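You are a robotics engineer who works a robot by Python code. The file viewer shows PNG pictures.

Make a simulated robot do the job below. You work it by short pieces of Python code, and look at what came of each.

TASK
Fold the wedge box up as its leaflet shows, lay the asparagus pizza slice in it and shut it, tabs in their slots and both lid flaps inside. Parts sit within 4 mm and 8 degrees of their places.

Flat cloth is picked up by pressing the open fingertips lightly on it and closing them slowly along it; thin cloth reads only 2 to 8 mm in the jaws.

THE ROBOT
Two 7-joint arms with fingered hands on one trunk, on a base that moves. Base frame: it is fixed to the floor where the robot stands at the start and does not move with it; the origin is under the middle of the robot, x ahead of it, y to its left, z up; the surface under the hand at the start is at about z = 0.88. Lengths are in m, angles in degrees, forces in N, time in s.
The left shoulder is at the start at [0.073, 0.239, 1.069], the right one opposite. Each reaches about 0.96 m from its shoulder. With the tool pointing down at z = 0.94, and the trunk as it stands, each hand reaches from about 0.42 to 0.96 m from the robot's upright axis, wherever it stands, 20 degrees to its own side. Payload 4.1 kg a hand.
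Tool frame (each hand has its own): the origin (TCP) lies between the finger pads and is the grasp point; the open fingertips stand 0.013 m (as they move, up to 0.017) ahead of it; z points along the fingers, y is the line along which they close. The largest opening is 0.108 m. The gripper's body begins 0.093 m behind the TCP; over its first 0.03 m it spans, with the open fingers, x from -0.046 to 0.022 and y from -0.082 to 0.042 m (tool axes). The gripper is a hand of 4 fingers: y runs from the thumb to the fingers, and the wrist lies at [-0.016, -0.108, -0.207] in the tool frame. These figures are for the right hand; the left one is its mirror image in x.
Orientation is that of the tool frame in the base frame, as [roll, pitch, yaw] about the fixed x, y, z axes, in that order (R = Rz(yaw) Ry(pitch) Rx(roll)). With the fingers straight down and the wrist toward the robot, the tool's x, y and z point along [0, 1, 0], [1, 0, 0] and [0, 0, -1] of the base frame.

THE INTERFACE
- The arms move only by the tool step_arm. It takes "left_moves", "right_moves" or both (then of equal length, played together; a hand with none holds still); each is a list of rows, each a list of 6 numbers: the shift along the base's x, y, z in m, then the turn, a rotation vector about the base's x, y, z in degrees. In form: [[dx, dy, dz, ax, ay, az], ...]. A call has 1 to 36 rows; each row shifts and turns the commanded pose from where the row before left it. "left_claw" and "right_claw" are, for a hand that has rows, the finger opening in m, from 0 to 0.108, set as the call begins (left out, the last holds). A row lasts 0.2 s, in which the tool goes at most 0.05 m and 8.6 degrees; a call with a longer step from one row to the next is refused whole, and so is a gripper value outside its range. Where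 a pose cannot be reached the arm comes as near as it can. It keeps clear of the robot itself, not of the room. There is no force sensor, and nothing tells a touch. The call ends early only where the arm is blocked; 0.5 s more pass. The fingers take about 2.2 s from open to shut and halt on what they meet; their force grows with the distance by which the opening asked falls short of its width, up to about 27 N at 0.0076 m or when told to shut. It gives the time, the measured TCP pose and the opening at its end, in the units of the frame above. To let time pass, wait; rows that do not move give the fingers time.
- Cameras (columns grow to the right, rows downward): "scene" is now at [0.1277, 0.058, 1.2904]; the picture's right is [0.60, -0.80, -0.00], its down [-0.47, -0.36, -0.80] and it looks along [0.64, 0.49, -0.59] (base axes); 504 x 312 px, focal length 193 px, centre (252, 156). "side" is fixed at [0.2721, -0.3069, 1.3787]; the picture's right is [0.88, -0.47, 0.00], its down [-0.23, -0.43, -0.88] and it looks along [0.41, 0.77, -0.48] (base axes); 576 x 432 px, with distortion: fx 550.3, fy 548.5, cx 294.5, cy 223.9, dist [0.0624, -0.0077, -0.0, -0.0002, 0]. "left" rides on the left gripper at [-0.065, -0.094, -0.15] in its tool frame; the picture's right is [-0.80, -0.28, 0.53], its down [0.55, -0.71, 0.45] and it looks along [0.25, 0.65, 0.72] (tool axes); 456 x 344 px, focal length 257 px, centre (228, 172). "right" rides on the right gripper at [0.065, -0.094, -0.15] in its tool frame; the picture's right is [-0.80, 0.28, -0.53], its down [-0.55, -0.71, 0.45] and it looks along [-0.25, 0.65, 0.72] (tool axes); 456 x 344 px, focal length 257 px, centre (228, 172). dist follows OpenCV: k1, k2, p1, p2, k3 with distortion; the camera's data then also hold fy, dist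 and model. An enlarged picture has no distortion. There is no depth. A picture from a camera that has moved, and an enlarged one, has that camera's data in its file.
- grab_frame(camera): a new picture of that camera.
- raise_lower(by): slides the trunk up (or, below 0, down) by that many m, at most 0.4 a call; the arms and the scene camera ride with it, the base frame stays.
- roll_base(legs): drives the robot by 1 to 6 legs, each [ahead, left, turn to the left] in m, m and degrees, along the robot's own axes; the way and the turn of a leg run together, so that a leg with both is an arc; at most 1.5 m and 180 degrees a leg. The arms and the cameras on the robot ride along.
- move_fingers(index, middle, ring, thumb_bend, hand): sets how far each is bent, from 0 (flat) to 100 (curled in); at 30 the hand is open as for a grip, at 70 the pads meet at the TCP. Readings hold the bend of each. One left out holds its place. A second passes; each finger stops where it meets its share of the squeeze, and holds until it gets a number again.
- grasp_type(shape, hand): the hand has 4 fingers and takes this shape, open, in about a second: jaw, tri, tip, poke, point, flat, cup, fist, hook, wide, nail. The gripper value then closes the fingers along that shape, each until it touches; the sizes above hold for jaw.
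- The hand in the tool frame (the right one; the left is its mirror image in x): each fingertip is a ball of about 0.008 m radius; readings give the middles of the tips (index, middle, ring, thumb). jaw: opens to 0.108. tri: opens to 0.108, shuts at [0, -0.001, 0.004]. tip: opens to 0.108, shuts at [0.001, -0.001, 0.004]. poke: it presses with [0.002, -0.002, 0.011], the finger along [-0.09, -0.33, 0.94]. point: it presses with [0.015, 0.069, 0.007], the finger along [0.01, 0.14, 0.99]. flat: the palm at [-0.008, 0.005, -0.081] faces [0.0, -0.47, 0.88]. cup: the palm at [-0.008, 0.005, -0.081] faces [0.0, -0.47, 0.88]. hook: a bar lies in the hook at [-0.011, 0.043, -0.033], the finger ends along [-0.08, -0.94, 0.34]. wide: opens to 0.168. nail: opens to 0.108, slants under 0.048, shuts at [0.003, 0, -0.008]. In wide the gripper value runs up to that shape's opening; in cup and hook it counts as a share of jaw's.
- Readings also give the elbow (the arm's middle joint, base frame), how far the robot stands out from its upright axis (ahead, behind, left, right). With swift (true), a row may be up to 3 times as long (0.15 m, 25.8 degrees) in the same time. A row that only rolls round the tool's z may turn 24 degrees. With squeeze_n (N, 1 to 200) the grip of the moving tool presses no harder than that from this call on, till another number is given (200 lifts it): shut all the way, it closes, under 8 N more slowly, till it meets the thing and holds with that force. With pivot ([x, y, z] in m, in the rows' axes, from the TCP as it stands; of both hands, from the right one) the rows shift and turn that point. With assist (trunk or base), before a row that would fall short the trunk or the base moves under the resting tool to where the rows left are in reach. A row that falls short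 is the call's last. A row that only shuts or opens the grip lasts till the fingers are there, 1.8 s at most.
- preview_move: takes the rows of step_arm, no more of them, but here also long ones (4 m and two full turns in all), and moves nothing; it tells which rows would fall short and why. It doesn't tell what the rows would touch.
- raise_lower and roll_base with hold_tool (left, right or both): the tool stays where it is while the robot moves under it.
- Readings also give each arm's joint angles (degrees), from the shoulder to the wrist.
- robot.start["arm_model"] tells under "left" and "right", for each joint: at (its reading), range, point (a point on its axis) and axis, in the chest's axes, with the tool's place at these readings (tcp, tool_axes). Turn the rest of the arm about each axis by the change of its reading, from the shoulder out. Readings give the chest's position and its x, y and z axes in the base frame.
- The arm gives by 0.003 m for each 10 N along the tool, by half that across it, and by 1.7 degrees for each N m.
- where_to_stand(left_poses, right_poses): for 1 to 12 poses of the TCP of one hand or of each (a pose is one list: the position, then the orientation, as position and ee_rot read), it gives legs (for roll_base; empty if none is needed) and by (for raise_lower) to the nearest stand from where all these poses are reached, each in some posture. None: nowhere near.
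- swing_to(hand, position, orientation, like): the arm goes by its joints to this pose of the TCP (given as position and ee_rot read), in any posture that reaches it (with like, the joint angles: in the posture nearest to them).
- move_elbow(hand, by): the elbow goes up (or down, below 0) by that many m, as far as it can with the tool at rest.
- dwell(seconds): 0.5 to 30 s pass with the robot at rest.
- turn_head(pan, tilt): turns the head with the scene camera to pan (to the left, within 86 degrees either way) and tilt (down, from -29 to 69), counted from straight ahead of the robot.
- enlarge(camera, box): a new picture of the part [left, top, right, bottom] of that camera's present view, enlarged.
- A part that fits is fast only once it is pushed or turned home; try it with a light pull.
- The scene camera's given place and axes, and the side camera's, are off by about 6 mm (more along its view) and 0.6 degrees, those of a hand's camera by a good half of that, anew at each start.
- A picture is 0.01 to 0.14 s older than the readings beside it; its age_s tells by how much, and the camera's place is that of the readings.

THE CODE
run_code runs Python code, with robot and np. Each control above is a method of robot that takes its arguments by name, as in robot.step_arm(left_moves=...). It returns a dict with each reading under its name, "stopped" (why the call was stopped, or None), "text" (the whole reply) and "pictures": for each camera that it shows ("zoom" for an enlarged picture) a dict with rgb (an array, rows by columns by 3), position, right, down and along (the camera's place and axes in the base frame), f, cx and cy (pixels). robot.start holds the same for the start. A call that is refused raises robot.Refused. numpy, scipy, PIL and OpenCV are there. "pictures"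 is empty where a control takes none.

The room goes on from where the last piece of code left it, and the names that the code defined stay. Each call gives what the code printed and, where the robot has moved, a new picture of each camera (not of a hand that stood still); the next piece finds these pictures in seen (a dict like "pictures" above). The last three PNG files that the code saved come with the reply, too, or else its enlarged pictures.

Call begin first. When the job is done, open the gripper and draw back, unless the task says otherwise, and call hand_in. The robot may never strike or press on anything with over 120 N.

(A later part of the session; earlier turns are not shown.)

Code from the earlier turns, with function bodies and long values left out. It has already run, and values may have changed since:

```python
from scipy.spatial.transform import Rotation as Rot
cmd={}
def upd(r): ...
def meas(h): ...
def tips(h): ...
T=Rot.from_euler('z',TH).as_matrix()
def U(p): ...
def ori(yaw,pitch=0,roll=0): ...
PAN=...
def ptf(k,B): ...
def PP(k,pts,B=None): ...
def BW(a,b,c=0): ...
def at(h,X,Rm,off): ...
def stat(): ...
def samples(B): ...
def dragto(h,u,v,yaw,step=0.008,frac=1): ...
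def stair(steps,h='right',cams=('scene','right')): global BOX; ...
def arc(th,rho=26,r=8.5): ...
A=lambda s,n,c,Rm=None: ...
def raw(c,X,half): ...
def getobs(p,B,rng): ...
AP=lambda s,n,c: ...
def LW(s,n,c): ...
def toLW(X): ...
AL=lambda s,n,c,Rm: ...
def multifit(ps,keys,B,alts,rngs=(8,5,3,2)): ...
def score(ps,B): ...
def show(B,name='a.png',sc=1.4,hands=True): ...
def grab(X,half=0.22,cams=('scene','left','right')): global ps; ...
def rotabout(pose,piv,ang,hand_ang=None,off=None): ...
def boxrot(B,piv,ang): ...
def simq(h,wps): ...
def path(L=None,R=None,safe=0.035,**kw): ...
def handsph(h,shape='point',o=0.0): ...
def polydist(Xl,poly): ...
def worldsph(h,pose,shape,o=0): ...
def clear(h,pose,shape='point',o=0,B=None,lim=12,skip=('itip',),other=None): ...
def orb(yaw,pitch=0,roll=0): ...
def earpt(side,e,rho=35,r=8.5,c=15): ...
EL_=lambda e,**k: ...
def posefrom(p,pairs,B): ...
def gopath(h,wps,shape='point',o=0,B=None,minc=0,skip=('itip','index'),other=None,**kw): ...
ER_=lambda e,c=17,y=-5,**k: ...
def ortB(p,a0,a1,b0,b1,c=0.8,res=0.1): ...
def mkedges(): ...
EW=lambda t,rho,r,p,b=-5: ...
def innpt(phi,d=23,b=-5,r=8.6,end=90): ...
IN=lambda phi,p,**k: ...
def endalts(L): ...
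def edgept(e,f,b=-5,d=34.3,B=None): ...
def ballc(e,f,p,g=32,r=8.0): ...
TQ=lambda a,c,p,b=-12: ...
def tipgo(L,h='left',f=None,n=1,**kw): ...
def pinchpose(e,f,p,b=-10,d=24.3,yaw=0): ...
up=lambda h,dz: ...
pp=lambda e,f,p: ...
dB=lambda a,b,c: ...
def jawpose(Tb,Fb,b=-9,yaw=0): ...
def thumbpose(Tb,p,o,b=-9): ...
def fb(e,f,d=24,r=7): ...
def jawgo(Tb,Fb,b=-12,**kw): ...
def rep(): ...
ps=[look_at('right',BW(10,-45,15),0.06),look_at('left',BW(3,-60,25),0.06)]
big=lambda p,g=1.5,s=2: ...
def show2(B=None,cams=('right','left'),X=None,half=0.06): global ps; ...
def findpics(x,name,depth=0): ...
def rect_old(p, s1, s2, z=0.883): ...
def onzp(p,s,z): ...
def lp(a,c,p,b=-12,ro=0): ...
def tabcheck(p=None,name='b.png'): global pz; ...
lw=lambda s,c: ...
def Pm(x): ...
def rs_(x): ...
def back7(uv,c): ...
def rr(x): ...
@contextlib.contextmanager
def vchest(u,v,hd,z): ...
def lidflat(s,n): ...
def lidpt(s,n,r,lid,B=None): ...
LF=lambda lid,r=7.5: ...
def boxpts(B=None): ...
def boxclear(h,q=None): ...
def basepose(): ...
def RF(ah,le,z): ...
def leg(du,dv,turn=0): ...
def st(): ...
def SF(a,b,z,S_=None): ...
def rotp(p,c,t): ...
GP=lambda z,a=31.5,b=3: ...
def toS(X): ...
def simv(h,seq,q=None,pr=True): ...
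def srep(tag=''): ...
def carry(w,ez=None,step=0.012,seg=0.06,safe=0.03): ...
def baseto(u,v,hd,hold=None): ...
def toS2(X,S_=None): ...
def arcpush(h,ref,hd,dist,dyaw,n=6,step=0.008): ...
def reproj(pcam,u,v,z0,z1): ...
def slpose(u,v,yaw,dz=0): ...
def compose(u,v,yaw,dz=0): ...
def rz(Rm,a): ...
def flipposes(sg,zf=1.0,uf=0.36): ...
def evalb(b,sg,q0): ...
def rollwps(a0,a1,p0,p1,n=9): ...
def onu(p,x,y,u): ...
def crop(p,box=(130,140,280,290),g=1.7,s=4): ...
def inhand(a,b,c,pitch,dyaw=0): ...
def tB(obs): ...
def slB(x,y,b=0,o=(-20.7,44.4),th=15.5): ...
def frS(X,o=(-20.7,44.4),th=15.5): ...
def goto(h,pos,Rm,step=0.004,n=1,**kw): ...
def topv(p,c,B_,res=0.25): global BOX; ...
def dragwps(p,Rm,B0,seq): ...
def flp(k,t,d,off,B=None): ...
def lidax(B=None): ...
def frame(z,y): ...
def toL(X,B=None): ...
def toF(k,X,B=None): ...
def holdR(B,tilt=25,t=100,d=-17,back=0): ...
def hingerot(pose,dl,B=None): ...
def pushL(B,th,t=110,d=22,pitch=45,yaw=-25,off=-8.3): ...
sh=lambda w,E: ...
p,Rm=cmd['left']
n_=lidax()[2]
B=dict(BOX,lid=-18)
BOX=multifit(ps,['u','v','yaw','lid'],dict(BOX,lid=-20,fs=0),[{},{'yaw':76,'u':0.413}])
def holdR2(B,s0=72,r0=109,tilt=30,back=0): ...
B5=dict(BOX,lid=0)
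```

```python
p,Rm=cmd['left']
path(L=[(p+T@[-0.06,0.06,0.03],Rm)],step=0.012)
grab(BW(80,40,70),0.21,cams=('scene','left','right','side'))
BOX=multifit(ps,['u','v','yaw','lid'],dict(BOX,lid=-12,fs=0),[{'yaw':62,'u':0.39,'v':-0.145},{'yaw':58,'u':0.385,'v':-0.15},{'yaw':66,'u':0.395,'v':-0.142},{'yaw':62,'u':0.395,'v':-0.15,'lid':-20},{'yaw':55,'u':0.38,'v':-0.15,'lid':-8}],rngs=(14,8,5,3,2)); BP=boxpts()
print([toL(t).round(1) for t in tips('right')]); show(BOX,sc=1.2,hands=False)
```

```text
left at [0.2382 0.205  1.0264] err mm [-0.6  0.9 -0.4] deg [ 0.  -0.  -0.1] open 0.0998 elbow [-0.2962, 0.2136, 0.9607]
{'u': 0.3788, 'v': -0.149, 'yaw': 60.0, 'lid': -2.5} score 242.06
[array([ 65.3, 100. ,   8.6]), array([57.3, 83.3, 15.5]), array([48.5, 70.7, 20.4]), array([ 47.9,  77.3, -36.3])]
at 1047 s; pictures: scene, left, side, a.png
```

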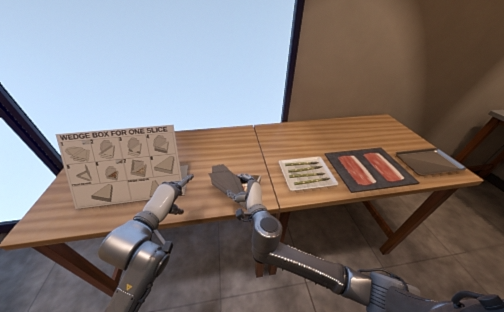

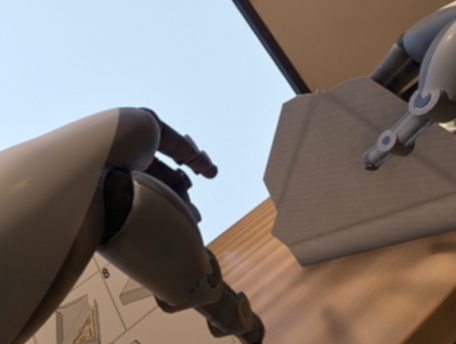

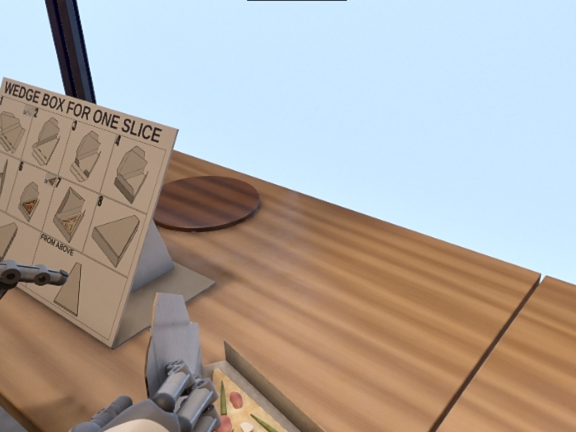

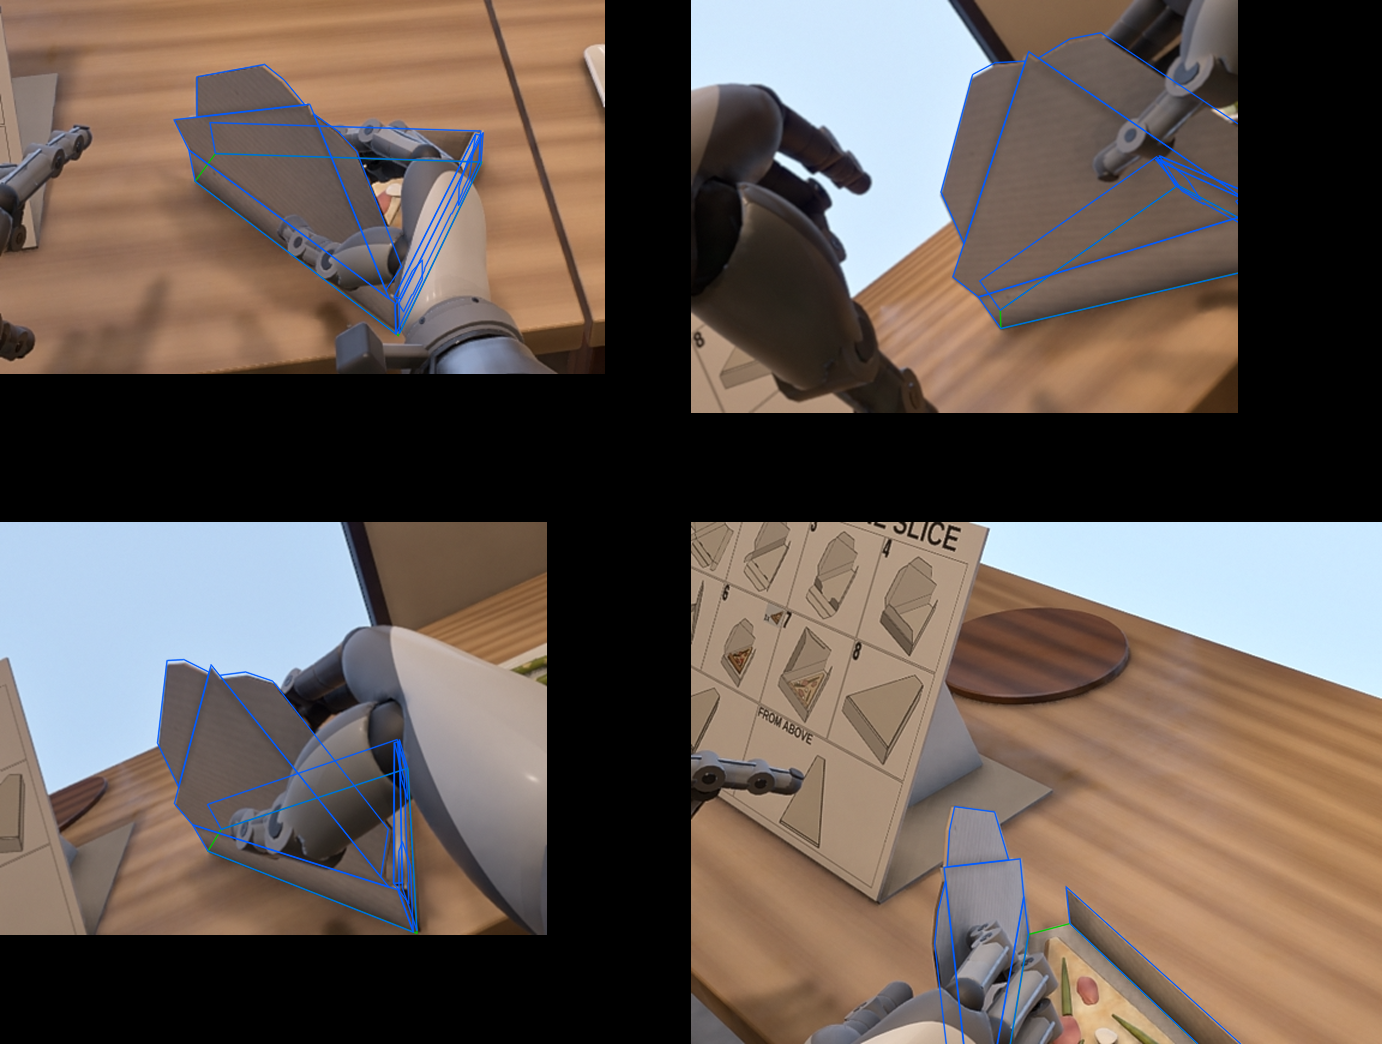

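```python
simv('right',[(None,holdR(BOX),None),(None,holdR2(BOX),None)])
path(R=[holdR(BOX)],step=0.005,astep=3)
goto('right',*holdR2(BOX),step=0.006)
grab(BW(80,40,70),0.21,cams=('scene','left','right','side'))
BOX=multifit(ps,['u','v','yaw','lid'],BOX,[{}]); BP=boxpts()
print([toL(t).round(1) for t in tips('right')])
goto('right',*holdR2(BOX),step=0.004)
upd(robot.step_arm(right_moves=[[0,0,0,0,0,0]],right_claw=0.0,squeeze_n=15)); upd(robot.dwell(seconds=0.5))
t0=np.array(tips('right')); p0=meas('right')[0]
path(R=[up('right',-0.004)],step=0.002)
print('tips moved',((np.array(tips('right'))-t0)*1000@T).round(1),((meas('right')[0]-p0)*1000@T).round(1)); st()
grab(BW(80,40,70),0.21,cams=('scene','left','right','side'))
BOX=multifit(ps,['u','v','yaw','lid'],BOX,[{}]); BP=boxpts(); print([toL(t).round(1) for t in tips('right')]); show(BOX,sc=1.2,hands=False)
```

```text
[-0.28 -0.05  3.1   1.33] [ 0.34 -0.07  1.01] [ 14.  17. -48. 109. -41. -67. 137.] err 0.0 leaf 0.305 box 0.016 elb [-0.07 -0.36  0.97] 
[-0.28 -0.05  3.1   1.33] [ 0.35 -0.05  1.03] [ 19.  14. -48. 110. -35. -75. 130.] err 0.0 leaf 0.296 box 0.008 elb [-0.04 -0.34  0.98] 
right at [0.3391 0.0712 1.0088] err mm [-0.8  0.5  0.4] deg [-0.1  0.  -0. ] open 0.0351 elbow [0.0701, -0.3578, 0.9668]
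right at [0.3467 0.0889 1.0305] err mm [-0.2  1.9  1.5] deg [ 0.2 -0.1  0. ] open 0.0351 elbow [0.0875, -0.3224, 0.9753]
left over [ 0.5  0.3 -0.8]
{'u': 0.378, 'v': -0.1487, 'yaw': 59.8, 'lid': -2.2} score 210.28
[array([ 79. , 115.2,  26.3]), array([68.1, 98.7, 26.8]), array([57.2, 86.8, 26.1]), array([ 71.2, 106.6, -25.6])]
right at [0.3477 0.0892 1.0305] err mm [0.9 2.3 1.5] deg [-0.1 -0.  -0.2] open 0.0351 elbow [0.0866, -0.3243, 0.9732]
left over [-1.5 -0.3 -0.2]
right at [0.3469 0.0874 1.0273] err mm [0.9 2.7 3.8] deg [ 0.  -0.4 -0. ] open 0.0 elbow [0.0886, -0.3284, 0.975]
tips moved [[ 2.4  1.6 -0.7]
 [ 1.6  0.3 -1.5]
 [ 0.9  0.  -1.2]
 [ 1.6  0.3 -1.5]] [ 1.5  0.3 -1.5]
q [ 18.  14. -48. 110. -36. -74. 130.] elbow [-0.046 -0.337  0.975] leaf 0.299 box 0.011
{'u': 0.3729, 'v': -0.146, 'yaw': 58.8, 'lid': -2.1} score 210.57
[array([ 78.7, 113.6,   7. ]), array([69.7, 98.9,  8.1]), array([57.2, 85. ,  8.8]), array([ 73.4, 108.2,  -6. ])]
at 1061 s; pictures: scene, right, side, a.png
```

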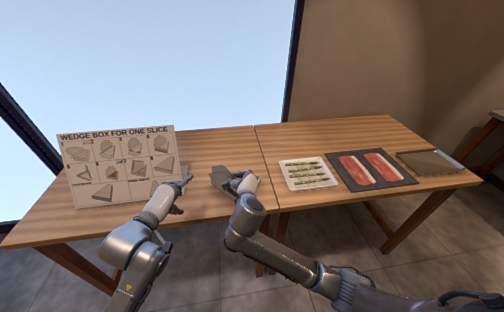

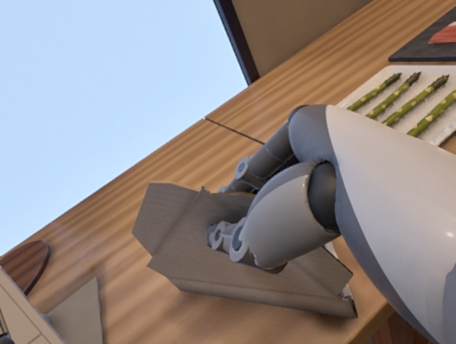

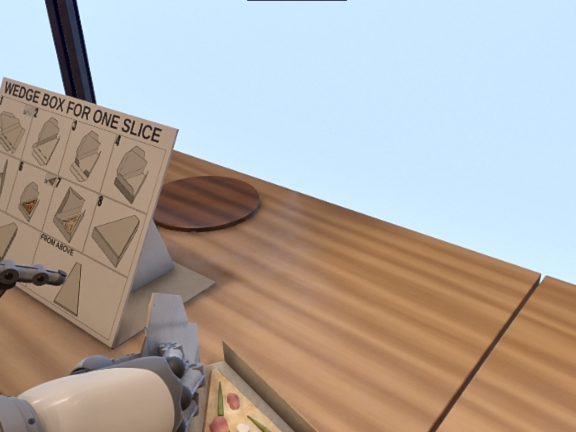

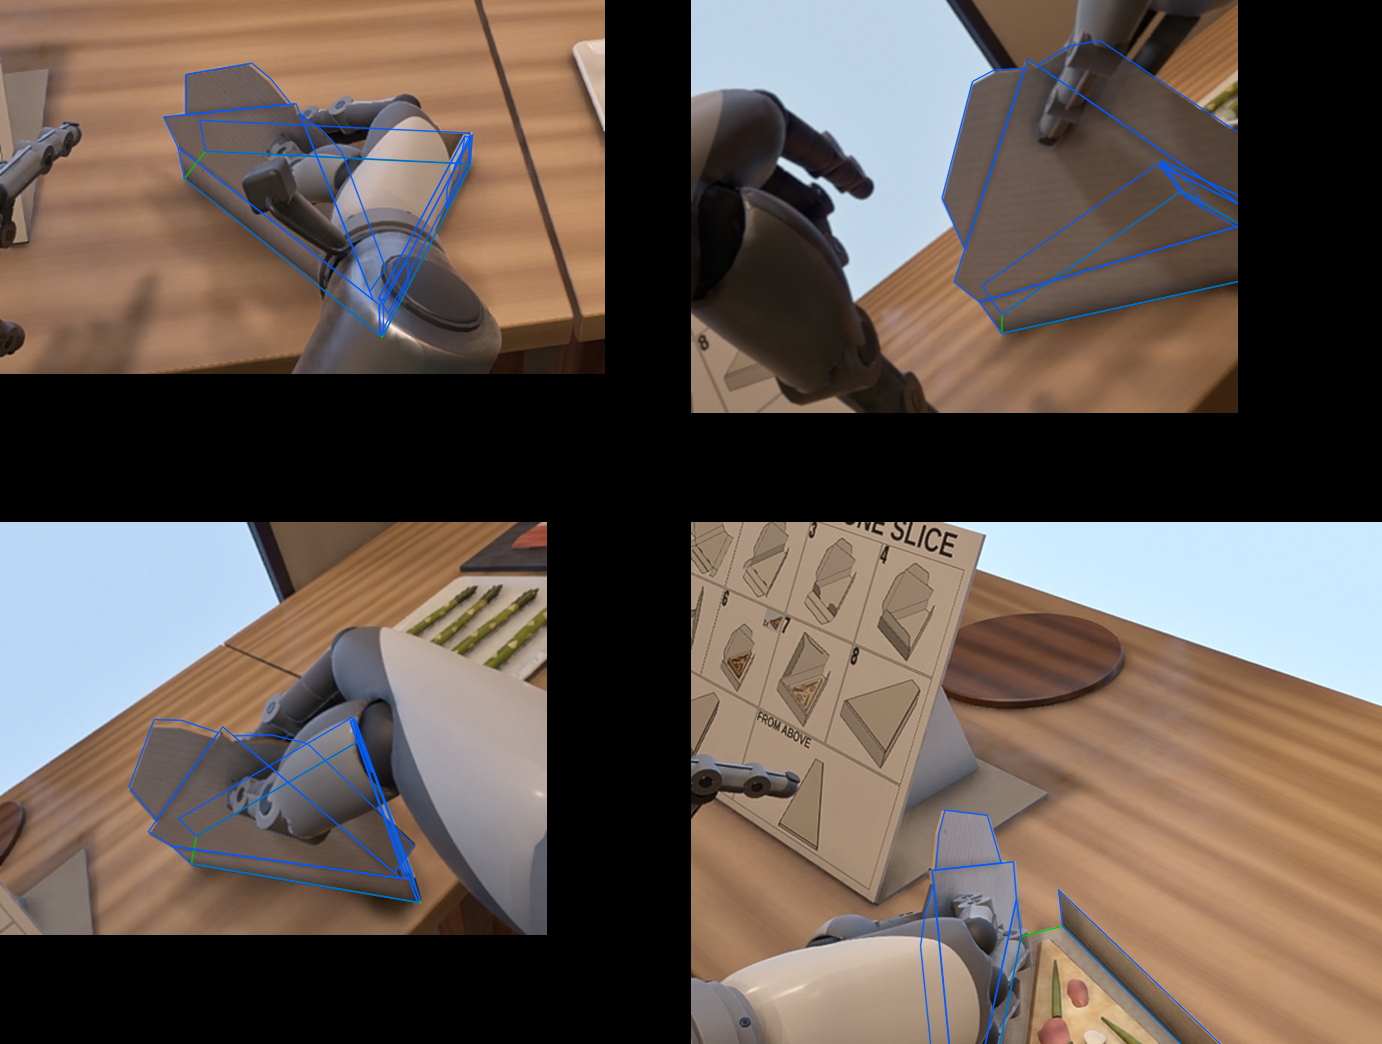

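```python
PK=dict(t=178,pitch=38,yaw=-62)
for th,d in((0,27),(50,21),(98,21)): print(th,clear('left',pushL(BOX,th,d=d,**PK),'tip',0.108,dict(BOX,fs=th),skip=('itip',),lim=20,other=('right',cmd['right'],'jaw',0)))
wl=[(pushL(BOX,0,d=27,off=-60,**PK)[0]+[0,0,0.02],pushL(BOX,0,**PK)[1])]
simv('left',[(None,wl[0],None)]+[(None,pushL(BOX,th,**PK),None) for th in(0,98)])
path(L=wl,step=0.02,astep=6); stat()
goto('left',*pushL(BOX,0,d=27,off=-14,**PK),step=0.01)
EL=cmd['left'][0]-pushL(BOX,0,d=27,off=-14,**PK)[0]
print(toF('fs',tips('left')[0]).round(1)); stat()
path(L=[sh(pushL(BOX,th,d=d,**PK),EL) for th,d in((0,27),(12,25),(25,23),(40,21),(55,20))],step=0.003)
grab(BW(60,60,110),0.19,cams=('scene','left','right','side'))
B=multifit(ps,['u','v','yaw','lid','fs'],dict(BOX,fs=40),[{},{'fs':20,'lid':3},{'fs':50}]); show(B,sc=1.2,hands=True)
print(toF('fs',tips('left')[0],B).round(1),[toL(t,B).round(1) for t in tips('right')])
```

```text
0 {'fs': ('index', 12)}
50 {'lid': ('index', 19), 'fs': ('index', 14), 'hand': ('itip', 'itip', 29)}
98 {'lid': ('index', 8), 'fs': ('index', 6), 'hand': ('itip', 'itip', 15)}
[-0.28 -0.05  3.1   1.32] [0.31 0.06 1.06] [ 33.  54. -46. 120.  75. -21. -13.] err 0.0 leaf 0.196 box 0.13 elb [-0.03  0.48  1.15] 
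[-0.28 -0.05  3.1   1.32] [0.34 0.02 1.04] [ 36.  46. -48. 113.  70. -23. -12.] err 0.0 leaf 0.172 box 0.074 elb [-0.    0.44  1.12] 
[-0.28 -0.05  3.1   1.32] [ 0.35 -0.01  1.03] [ 37.  41. -49. 109.  66. -24. -11.] err 0.0 leaf 0.162 box 0.039 elb [0.01 0.41 1.1 ] 
left at [0.2628 0.1754 1.0587] err mm [-0.3  0.7  0.1] deg [-0.1 -0.   0. ] open 0.0998 elbow [-0.2099, 0.452, 1.1892]
leaf L/R 0.2 0.299 arms 0.111
left at [0.3025 0.1532 1.0404] err mm [-1.3 -0.1 -0.2] deg [-0.1 -0.   0. ] open 0.0998 elbow [-0.1705, 0.4297, 1.1647]
left over [ 0.2  0.  -0.7]
[178.6  26.1 -14.1]
leaf L/R 0.176 0.3 arms 0.103
left at [0.3236 0.1379 1.037 ] err mm [-1.8  1.4  1.9] deg [-0.7 -0.5  0. ] open 0.1004 elbow [-0.1476, 0.4189, 1.15]
{'u': 0.3735, 'v': -0.1459, 'yaw': 59.9, 'lid': -0.6, 'fs': 32.5} score 135.89
[175.2  17.6  -6.5] [array([ 80.1, 113.1,   9.2]), array([68.8, 96.3,  7.9]), array([56.3, 84. ,  7.1]), array([ 72. , 106.3,  -5.4])]
at 1072 s; pictures: scene, left, side, a.png
```

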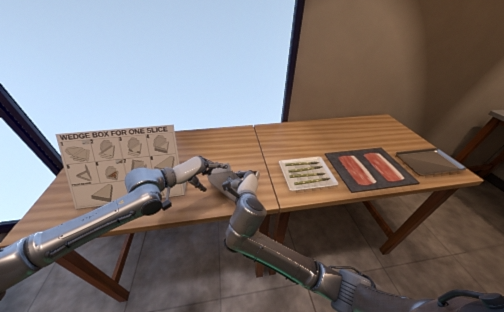

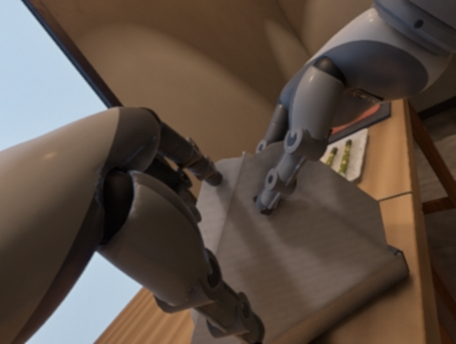

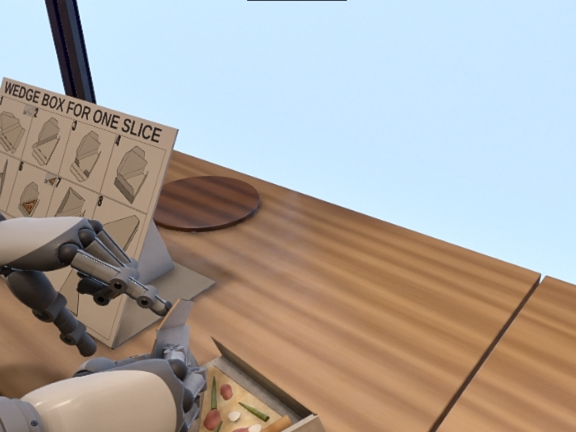

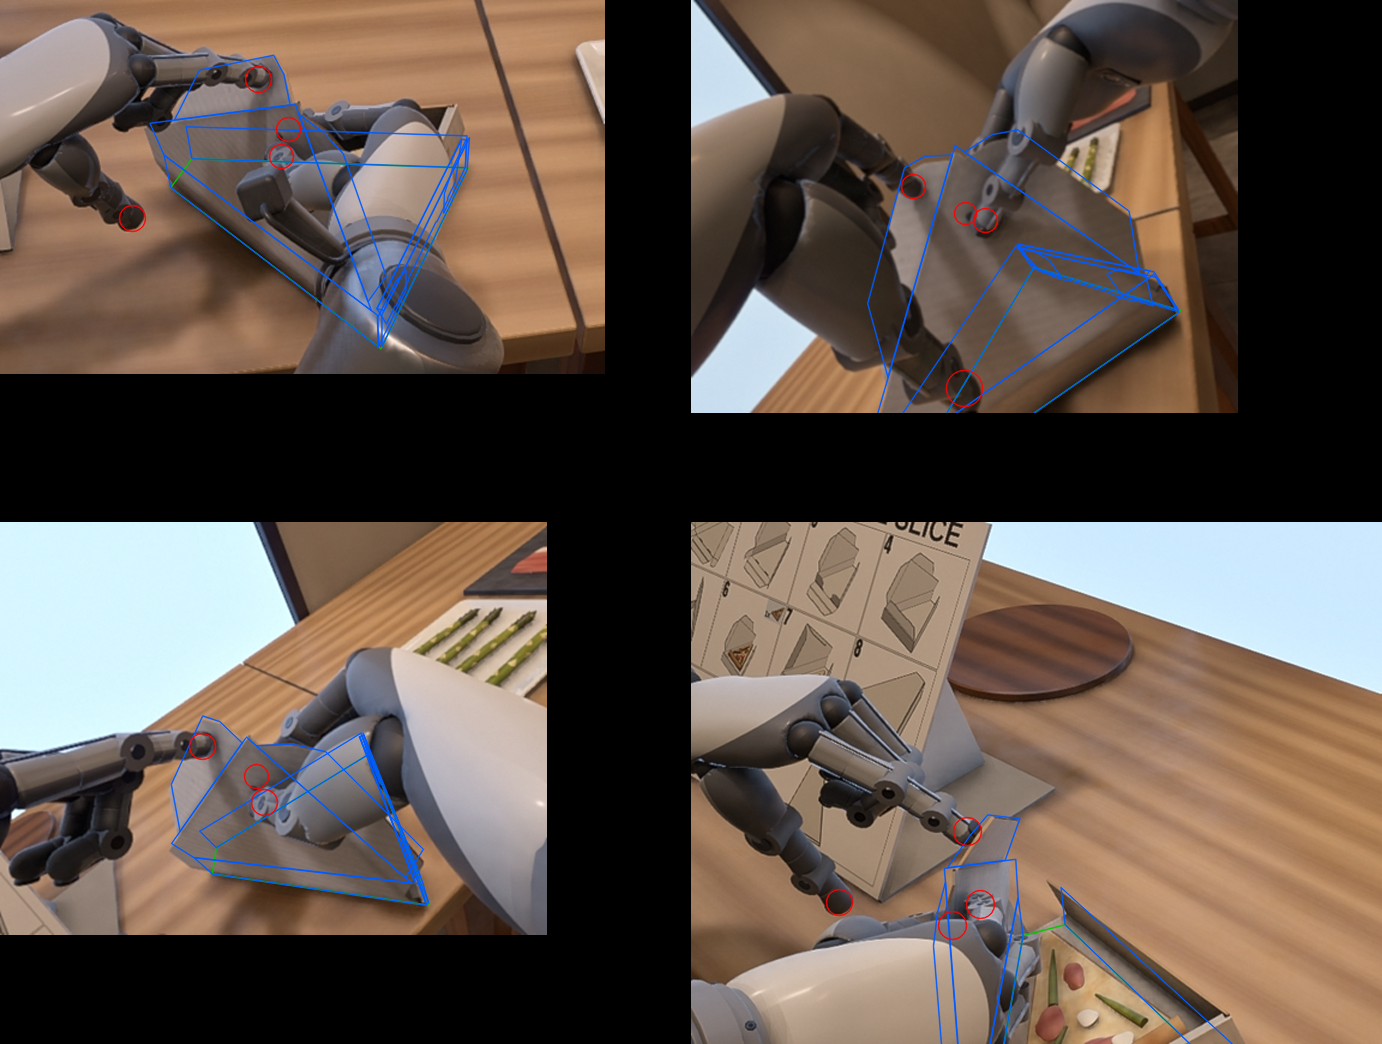

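```python
def tipped(B,ang):
    """box rolled about its left floor edge (far side up), lid kept at its world angle"""
    Rm,t=ptf('floor',B); e0=PP('floor',[2,86.7,0],B); e1=PP('floor',[203.7,16,0],B); s=(e1-e0)/np.linalg.norm(e1-e0)
    Rh=Rot.from_rotvec(-s*np.radians(ang)).as_matrix(); R2=T.T@Rh@Rm; t2=U(e0+Rh@(t-e0)); rx,ry,yw=Rot.from_matrix(R2).as_euler('xyz',degrees=True)
    return dict(B,u=t2[0],v=t2[1],z=t2[2],rx=rx,ry=ry,yaw=yw,lid=B['lid']+ang)
alts=[tipped(dict(B,lid=l),a) for a in(8,14,20) for l in(0,4)]
Bt=multifit(ps,['u','v','z','yaw','lid','fs','rx','ry'],B,alts); show(Bt,sc=1.2,hands=False)
print([U(x).round(3) for x in PP('floor',PAN['floor'][2],Bt)])
```

```text
{'u': 0.3713, 'v': -0.1429, 'z': 0.9051, 'yaw': 58.3, 'lid': 21.9, 'fs': 22.5, 'rx': -15.8, 'ry': 5.9} score 193.42
[array([ 0.298, -0.101,  0.881]), array([0.464, 0.037, 0.88 ]), array([0.491, 0.022, 0.888]), array([ 0.444, -0.185,  0.929])]
at 1072 s; pictures: a.png
```

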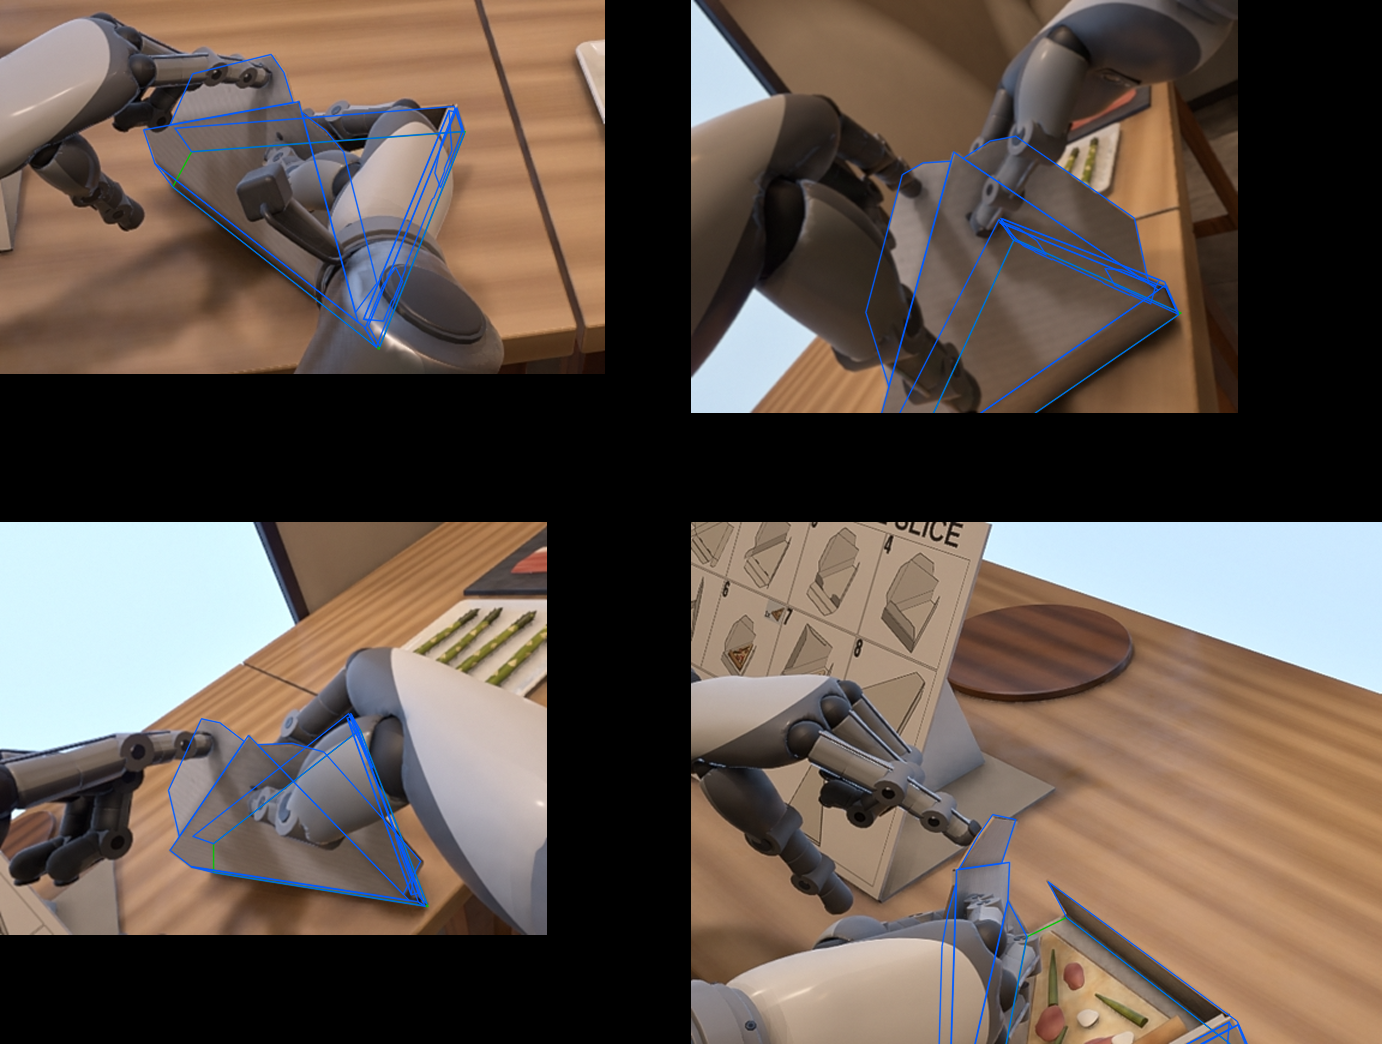

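```python
n_=lidax()[2]; p,Rm=cmd['left']
path(L=[(p-0.012*n_+[0,0,0.004],Rm)],step=0.002)
path(R=[up('right',0.0035)],step=0.0007)
path(L=[(p-0.07*n_+[0,0,0.02],Rm)],step=0.012)
grab(BW(60,40,70),0.21,cams=('scene','left','right','side'))
Bt=multifit(ps,['u','v','z','yaw','lid','fs','rx','ry'],BOX,[{},tipped(BOX,6),tipped(BOX,12)]); show(Bt,sc=1.2,hands=False)
```

```text
left at [0.3139 0.1414 1.038 ] err mm [-0.9 -0.7 -0.6] deg [-0.2 -0.1 -0.1] open 0.0999 elbow [-0.1573, 0.4222, 1.1518]
right at [0.3469 0.0867 1.0284] err mm [0.9 2.  1.4] deg [-0.1 -0.1 -0.1] open 0.0 elbow [0.0861, -0.3272, 0.9725]
left at [0.2633 0.1694 1.0523] err mm [-0.2  0.3  0.3] deg [-0.1 -0.1 -0. ] open 0.1052 elbow [-0.2109, 0.4458, 1.1788]
{'u': 0.3707, 'v': -0.1425, 'z': 0.8799, 'yaw': 58.4, 'lid': -1.8, 'fs': 12.1, 'rx': 1.0, 'ry': 0.2} score 189.89
at 1079 s; pictures: scene, left, side, a.png
```

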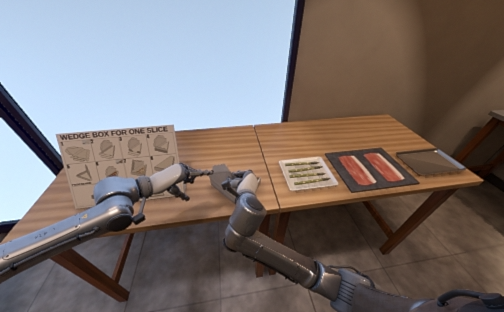

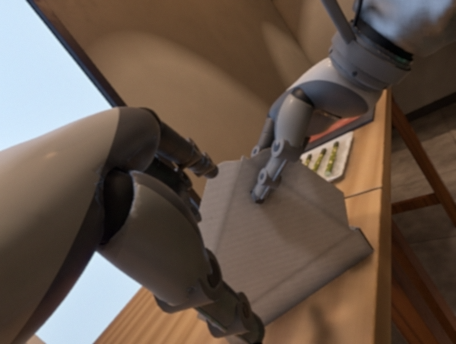

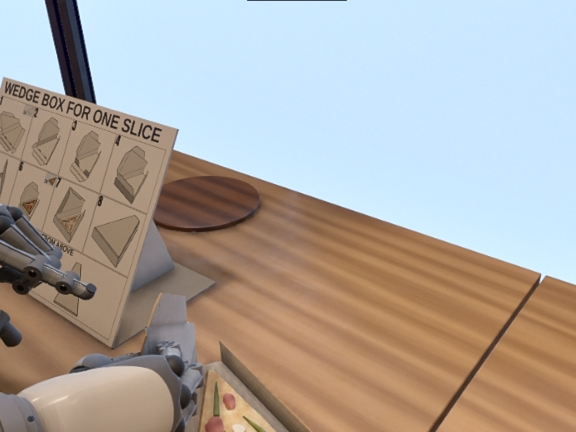

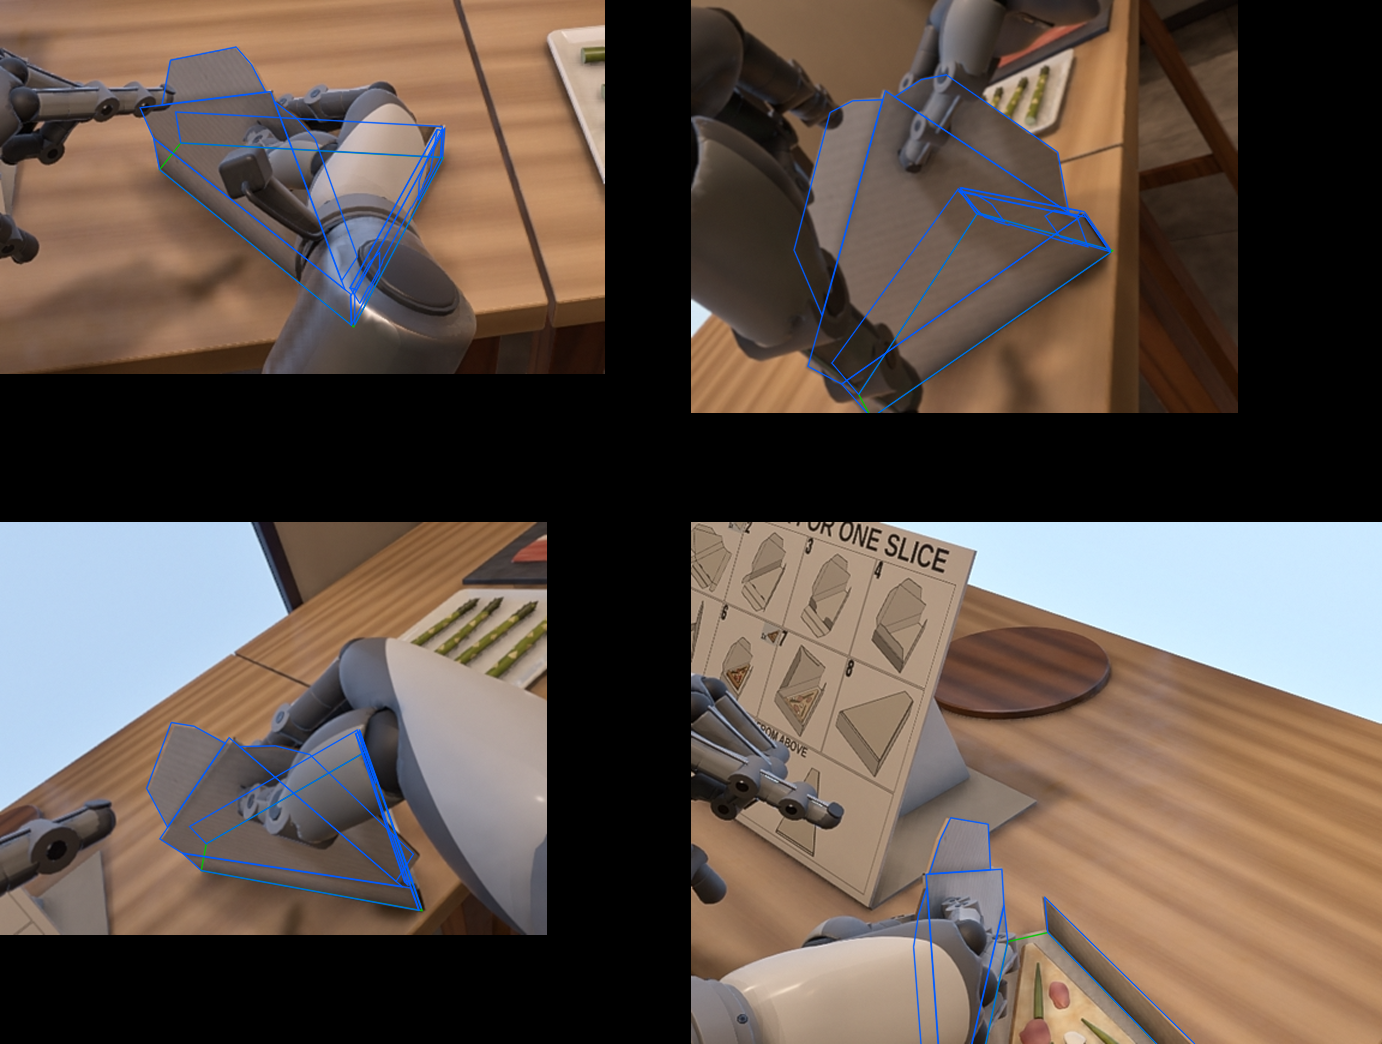

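```python
BOX=multifit(ps,['u','v','yaw','lid','fs'],dict(BOX,fs=12),[{},{'u':0.371,'v':-0.143}]); BP=boxpts()
def wallpt(s,c,off,B=None): return PP('wl',[*lidflat(s,c),off],B or BOX)
Rw=ori(-58,42)
wp=lambda off,B=None:at('left',wallpt(88,19,off,B),Rw,[0,0,0.004])
for off in(-50,-12): print(clear('left',wp(off),'tip',0,BOX,skip=('itip','ttip'),lim=25,other=('right',cmd['right'],'jaw',0)))
B2=dict(BOX); nh=lidax(dict(BOX,lid=0))[2]; nh[2]=0; d_=U(nh)*0.036; B2['u']+=d_[0]; B2['v']+=d_[1]; B2['lid']=BOX['lid']-np.degrees(np.arcsin(36/108))
print(B2['lid'],clear('left',wp(-12,B2),'tip',0,B2,skip=('itip','ttip'),lim=25,other=('right',holdR2(B2),'jaw',0)))
simv('left',[(None,(wp(-60)[0]+[0,0,0.05],Rw),None),(None,wp(-25),None),(None,wp(-12,B2),None)]); simv('right',[(None,holdR2(B2),None)])
print(((holdR2(B2)[0]-holdR2(BOX)[0])*1000@T).round(1))
```

```text
{'u': 0.3676, 'v': -0.1412, 'yaw': 57.6, 'lid': -0.1, 'fs': 13.5} score 193.32
{'table': ('thumb', 12)}
{'wl': ('index', 3), 'lid': ('index', 1), 'table': ('thumb', 12)}
-19.52869665629369 {'wl': ('index', 3), 'lid': ('ring', -7), 'fs': ('ring', 11), 'table': ('thumb', 12), 'hand': ('index', 'ttip', 11)}
[-0.28 -0.05  3.1   1.32] [0.33 0.01 0.95] [ 30.  43. -57. 107.  56.  -7.  -8.] err 0.0 leaf 0.151 box 0.077 elb [-0.03  0.43  1.09] 
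[-0.28 -0.05  3.1   1.32] [ 0.35 -0.02  0.9 ] [ 35.  39. -65.  96.  59.   1. -10.] err 0.0 leaf 0.114 box 0.052 elb [0.   0.4  1.09] 
[-0.28 -0.05  3.1   1.32] [ 0.38 -0.05  0.9 ] [ 39.  33. -66.  90.  60.   1. -10.] err 0.0 leaf 0.096 box 0.015 elb [0.03 0.36 1.08] 
[-0.28 -0.05  3.1   1.32] [ 0.35 -0.05  1.02] [ 19.  15. -54. 102. -52. -75. 132.] err 0.0 leaf 0.289 box 0.005 elb [-0.04 -0.34  0.98] 
[-0.5  0.6 -6.6]
at 1079 s; pictures: none, as the robot has not moved
```

```python
for yw in(-58,-45):
  for pt in(50,56,62):
    Rw=ori(yw,pt); wp=lambda off,B=None:at('left',wallpt(92,23,off,B),Rw,[0,0,0.004])
    print(yw,pt,clear('left',wp(-12,B2),'tip',0,B2,skip=('itip','ttip'),lim=25,other=('right',holdR2(B2),'jaw',0)))
```

```text
-58 50 {'wl': ('index', 8), 'lid': ('ring', -1), 'fs': ('ring', 20), 'table': ('thumb', 12), 'hand': ('index', 'ttip', 20)}
-58 56 {'wl': ('index', 10), 'lid': ('index', 3), 'table': ('wrist', 8), 'hand': ('index', 'ttip', 30)}
-58 62 {'wl': ('index', 12), 'lid': ('index', 5), 'table': ('wrist', -14), 'hand': ('index', 'ttip', 39)}
-45 50 {'wl': ('index', 8), 'lid': ('index', 0), 'table': ('thumb', 12), 'hand': ('index', 'ttip', 15)}
-45 56 {'wl': ('index', 10), 'lid': ('index', 3), 'table': ('thumb', 9), 'hand': ('index', 'ttip', 24)}
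-45 62 {'wl': ('index', 12), 'lid': ('index', 5), 'table': ('thumb', 6), 'hand': ('index', 'ttip', 33)}
at 1079 s; pictures: none, as the robot has not moved
```

```python
Rw=ori(-48,55); wp=lambda off,B=None:at('left',wallpt(90,24,off,B),Rw,[0,0,0.004])
p,Rm=cmd['left']
path(L=[(p-0.03*n_,Rm)],step=0.015,lclaw=0.0,squeeze_n=10,quiet=True)
upd(robot.dwell(seconds=1.5))
path(L=[(wp(-70)[0]+[0,0,0.05],Rw),wp(-40)],step=0.02,astep=6); stat()
goto('left',*wp(-14),step=0.008); EL=cmd['left'][0]-wp(-14)[0]
ER=cmd['right'][0]-holdR2(BOX)[0]; print(ER*1000@T)
def slid(x):
    B2=dict(BOX); d_=U(nh)*x/1000; B2['u']+=d_[0]; B2['v']+=d_[1]; B2['lid']=BOX['lid']-np.degrees(np.arcsin(x/108)); return B2
xs=(0,9,18,27,36); R00=cmd['right'][1]@holdR2(BOX)[1].T
path(L=[sh(wp(-9,slid(x)),EL) for x in xs],R=[(holdR2(slid(x))[0]+ER+[0,0,0.0005],holdR2(slid(x))[1]) for x in xs],step=0.004,astep=2)
grab(BW(60,40,70),0.21,cams=('scene','left','right','side'))
B=multifit(ps,['u','v','yaw','lid','fs'],slid(36),[{},slid(30),dict(slid(33),yaw=BOX['yaw']-4),dict(slid(33),yaw=BOX['yaw']+4)]); show(B,sc=1.2,hands=False)
```

```text
left at [0.3117 0.1282 0.9087] err mm [-2.1 -0.1  0.5] deg [-0.2  0.3 -0.1] open 0.0003 elbow [-0.2168, 0.3138, 1.014]
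leaf L/R 0.137 0.299 arms 0.126
left at [0.3362 0.1159 0.9077] err mm [-0.3  0.2 -0.7] deg [-0.4  0.2 -0.2] open 0.0003 elbow [-0.196, 0.3007, 1.0111]
left over [-0.3  0.2 -0.7]
[ 2.6182 -6.844  -2.1306]
left at [0.3715 0.0977 0.9087] err mm [-0.9  1.8  0.3] deg [-0.3  0.1 -0.1] open 0.0003 elbow [-0.1581, 0.2845, 1.0126]
right at [0.344  0.0865 1.0237] err mm [-1.3  1.4  2.9] deg [-0.1  0.1 -0.3] open 0.0 elbow [0.0916, -0.3315, 0.9762]
{'u': 0.3842, 'v': -0.1688, 'yaw': 55.8, 'lid': -18.1, 'fs': 13.1} score 222.18
at 1091 s; pictures: scene, right, left, side, a.png
```

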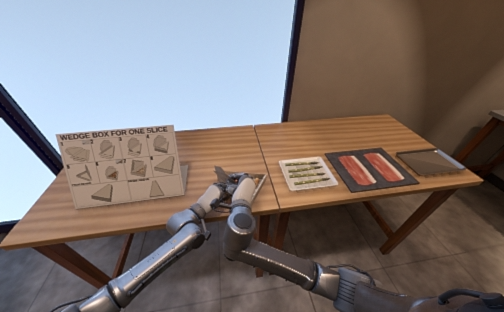

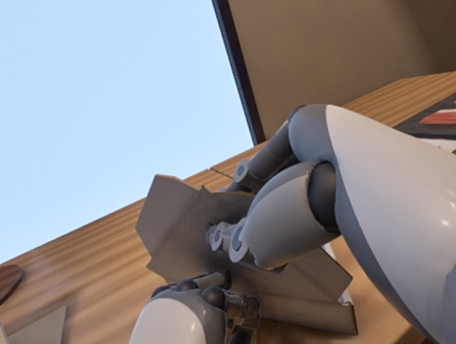

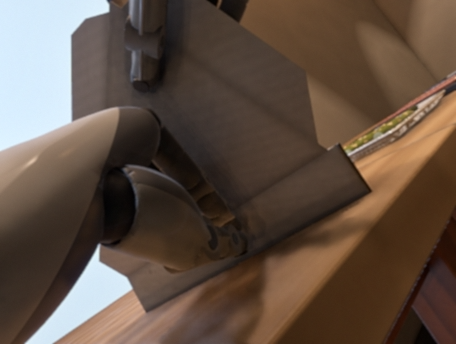

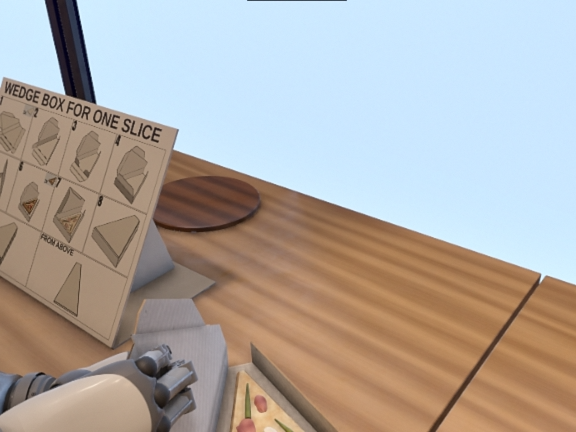

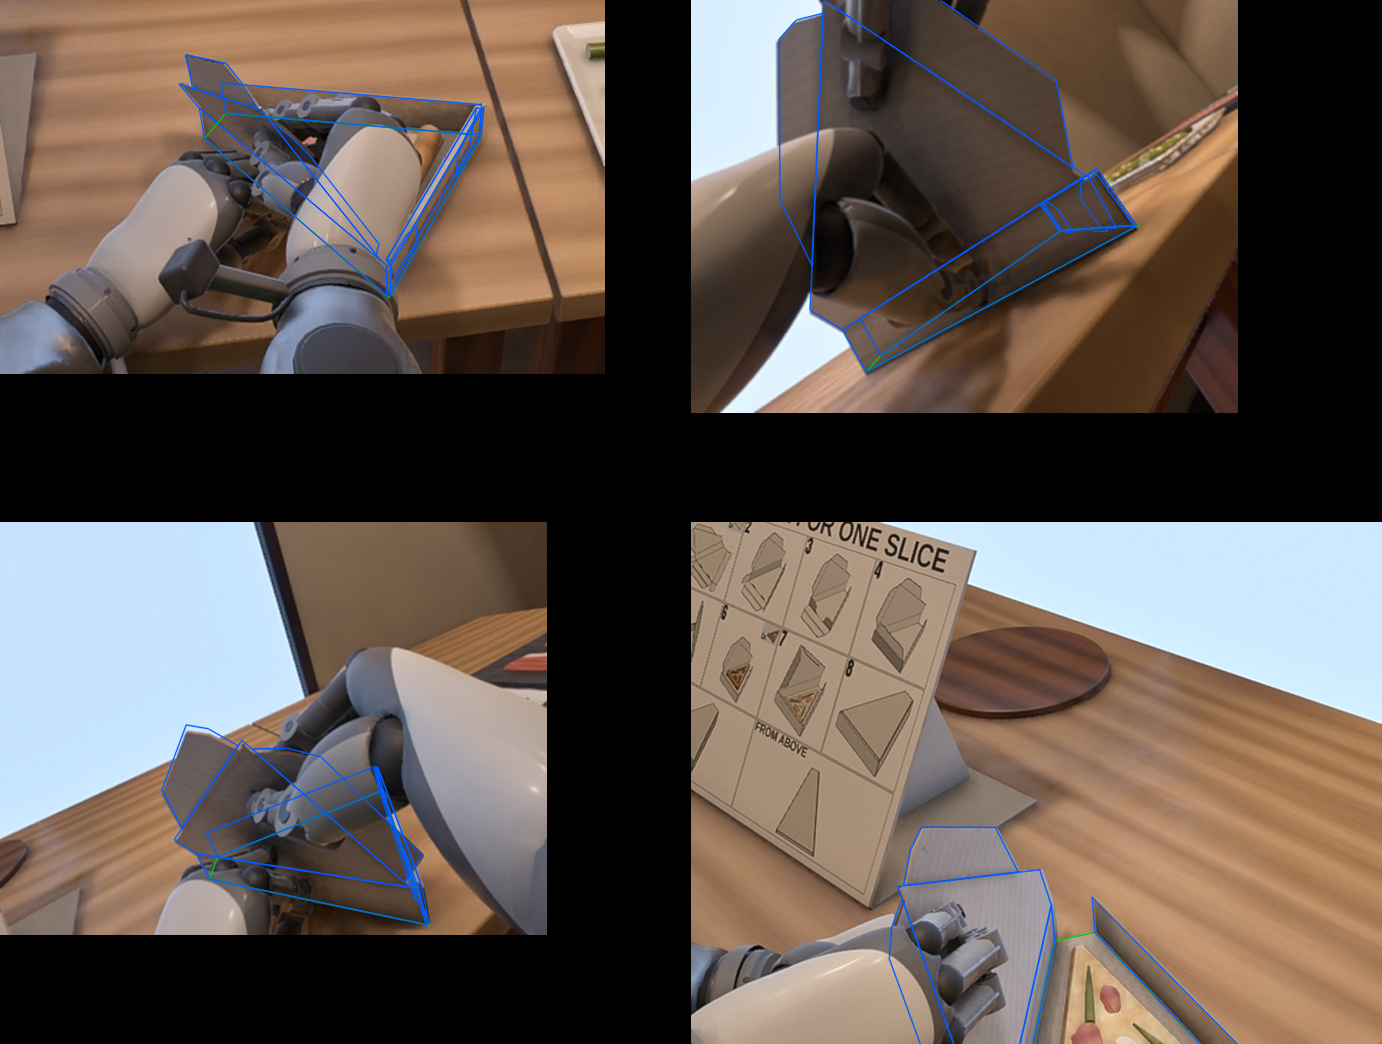

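```python
BOX=dict(B); BP=boxpts()
p,Rm=cmd['left']
path(L=[(p-0.05*nh,Rm),(p-0.09*nh+[0,0,0.03]+0.04*lidax()[0],Rm)],step=0.015); stat()
path(R=[up('right',-0.0025)],step=0.001)
for yw,pt in((-65,45),(-80,45),(-80,55),(-70,55)):
    PK=dict(t=176,pitch=pt,yaw=yw)
    print(yw,pt,[clear('left',pushL(BOX,th,d=d,**PK),'tip',0.108,dict(BOX,fs=th),skip=('itip',),lim=18,other=('right',cmd['right'],'jaw',0)) for th,d in((12,27),(105,21))])
    simv('left',[(None,pushL(BOX,105,**PK),None)])
```

```text
left at [0.3134 0.1741 0.9375] err mm [-0.6  0.3 -0.9] deg [-0.3  0.3 -0. ] open 0.0003 elbow [-0.2148, 0.3516, 1.0467]
leaf L/R 0.118 0.294 arms 0.139
right at [0.3447 0.0888 1.0226] err mm [-0.6  3.7  4.3] deg [ 0.  -0.1 -0.2] open 0.0 elbow [0.0905, -0.331, 0.9751]
-65 45 [{'fs': ('index', 12)}, {'lid': ('index', 8), 'fs': ('index', 6), 'hand': ('itip', 'itip', 13)}]
[-0.28 -0.05  3.1   1.32] [ 0.35 -0.01  1.02] [ 50.  49. -76. 104.  53.   9.   9.] err 0.0 leaf 0.13 box 0.041 elb [0.05 0.44 1.18] 
-80 45 [{'fs': ('index', 12)}, {'lid': ('index', 10), 'fs': ('index', 8), 'hand': ('itip', 'itip', 13)}]
[-0.28 -0.05  3.1   1.32] [ 0.36 -0.01  1.02] [  67.   47. -101.   86.   35.   38.   35.] err 0.0 leaf 0.098 box 0.041 elb [0.11 0.4  1.25] 
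-80 55 [{'fs': ('index', 13)}, {'lid': ('index', 8), 'fs': ('index', 7), 'hand': ('itip', 'itip', 13)}]
[-0.28 -0.05  3.1   1.32] [ 0.36 -0.01  1.01] [ 59.  43. -94.  79.  34.  46.  33.] err 0.0 leaf 0.08 box 0.041 elb [0.1  0.39 1.2 ] 
-70 55 [{'fs': ('index', 13)}, {'lid': ('index', 7), 'fs': ('index', 5), 'hand': ('itip', 'itip', 13)}]
[-0.28 -0.05  3.1   1.32] [ 0.36 -0.02  1.01] [ 51.  46. -83.  92.  41.  30.  20.] err 0.0 leaf 0.112 box 0.044 elb [0.06 0.42 1.17]
at 1097 s; pictures: scene, left, side
```

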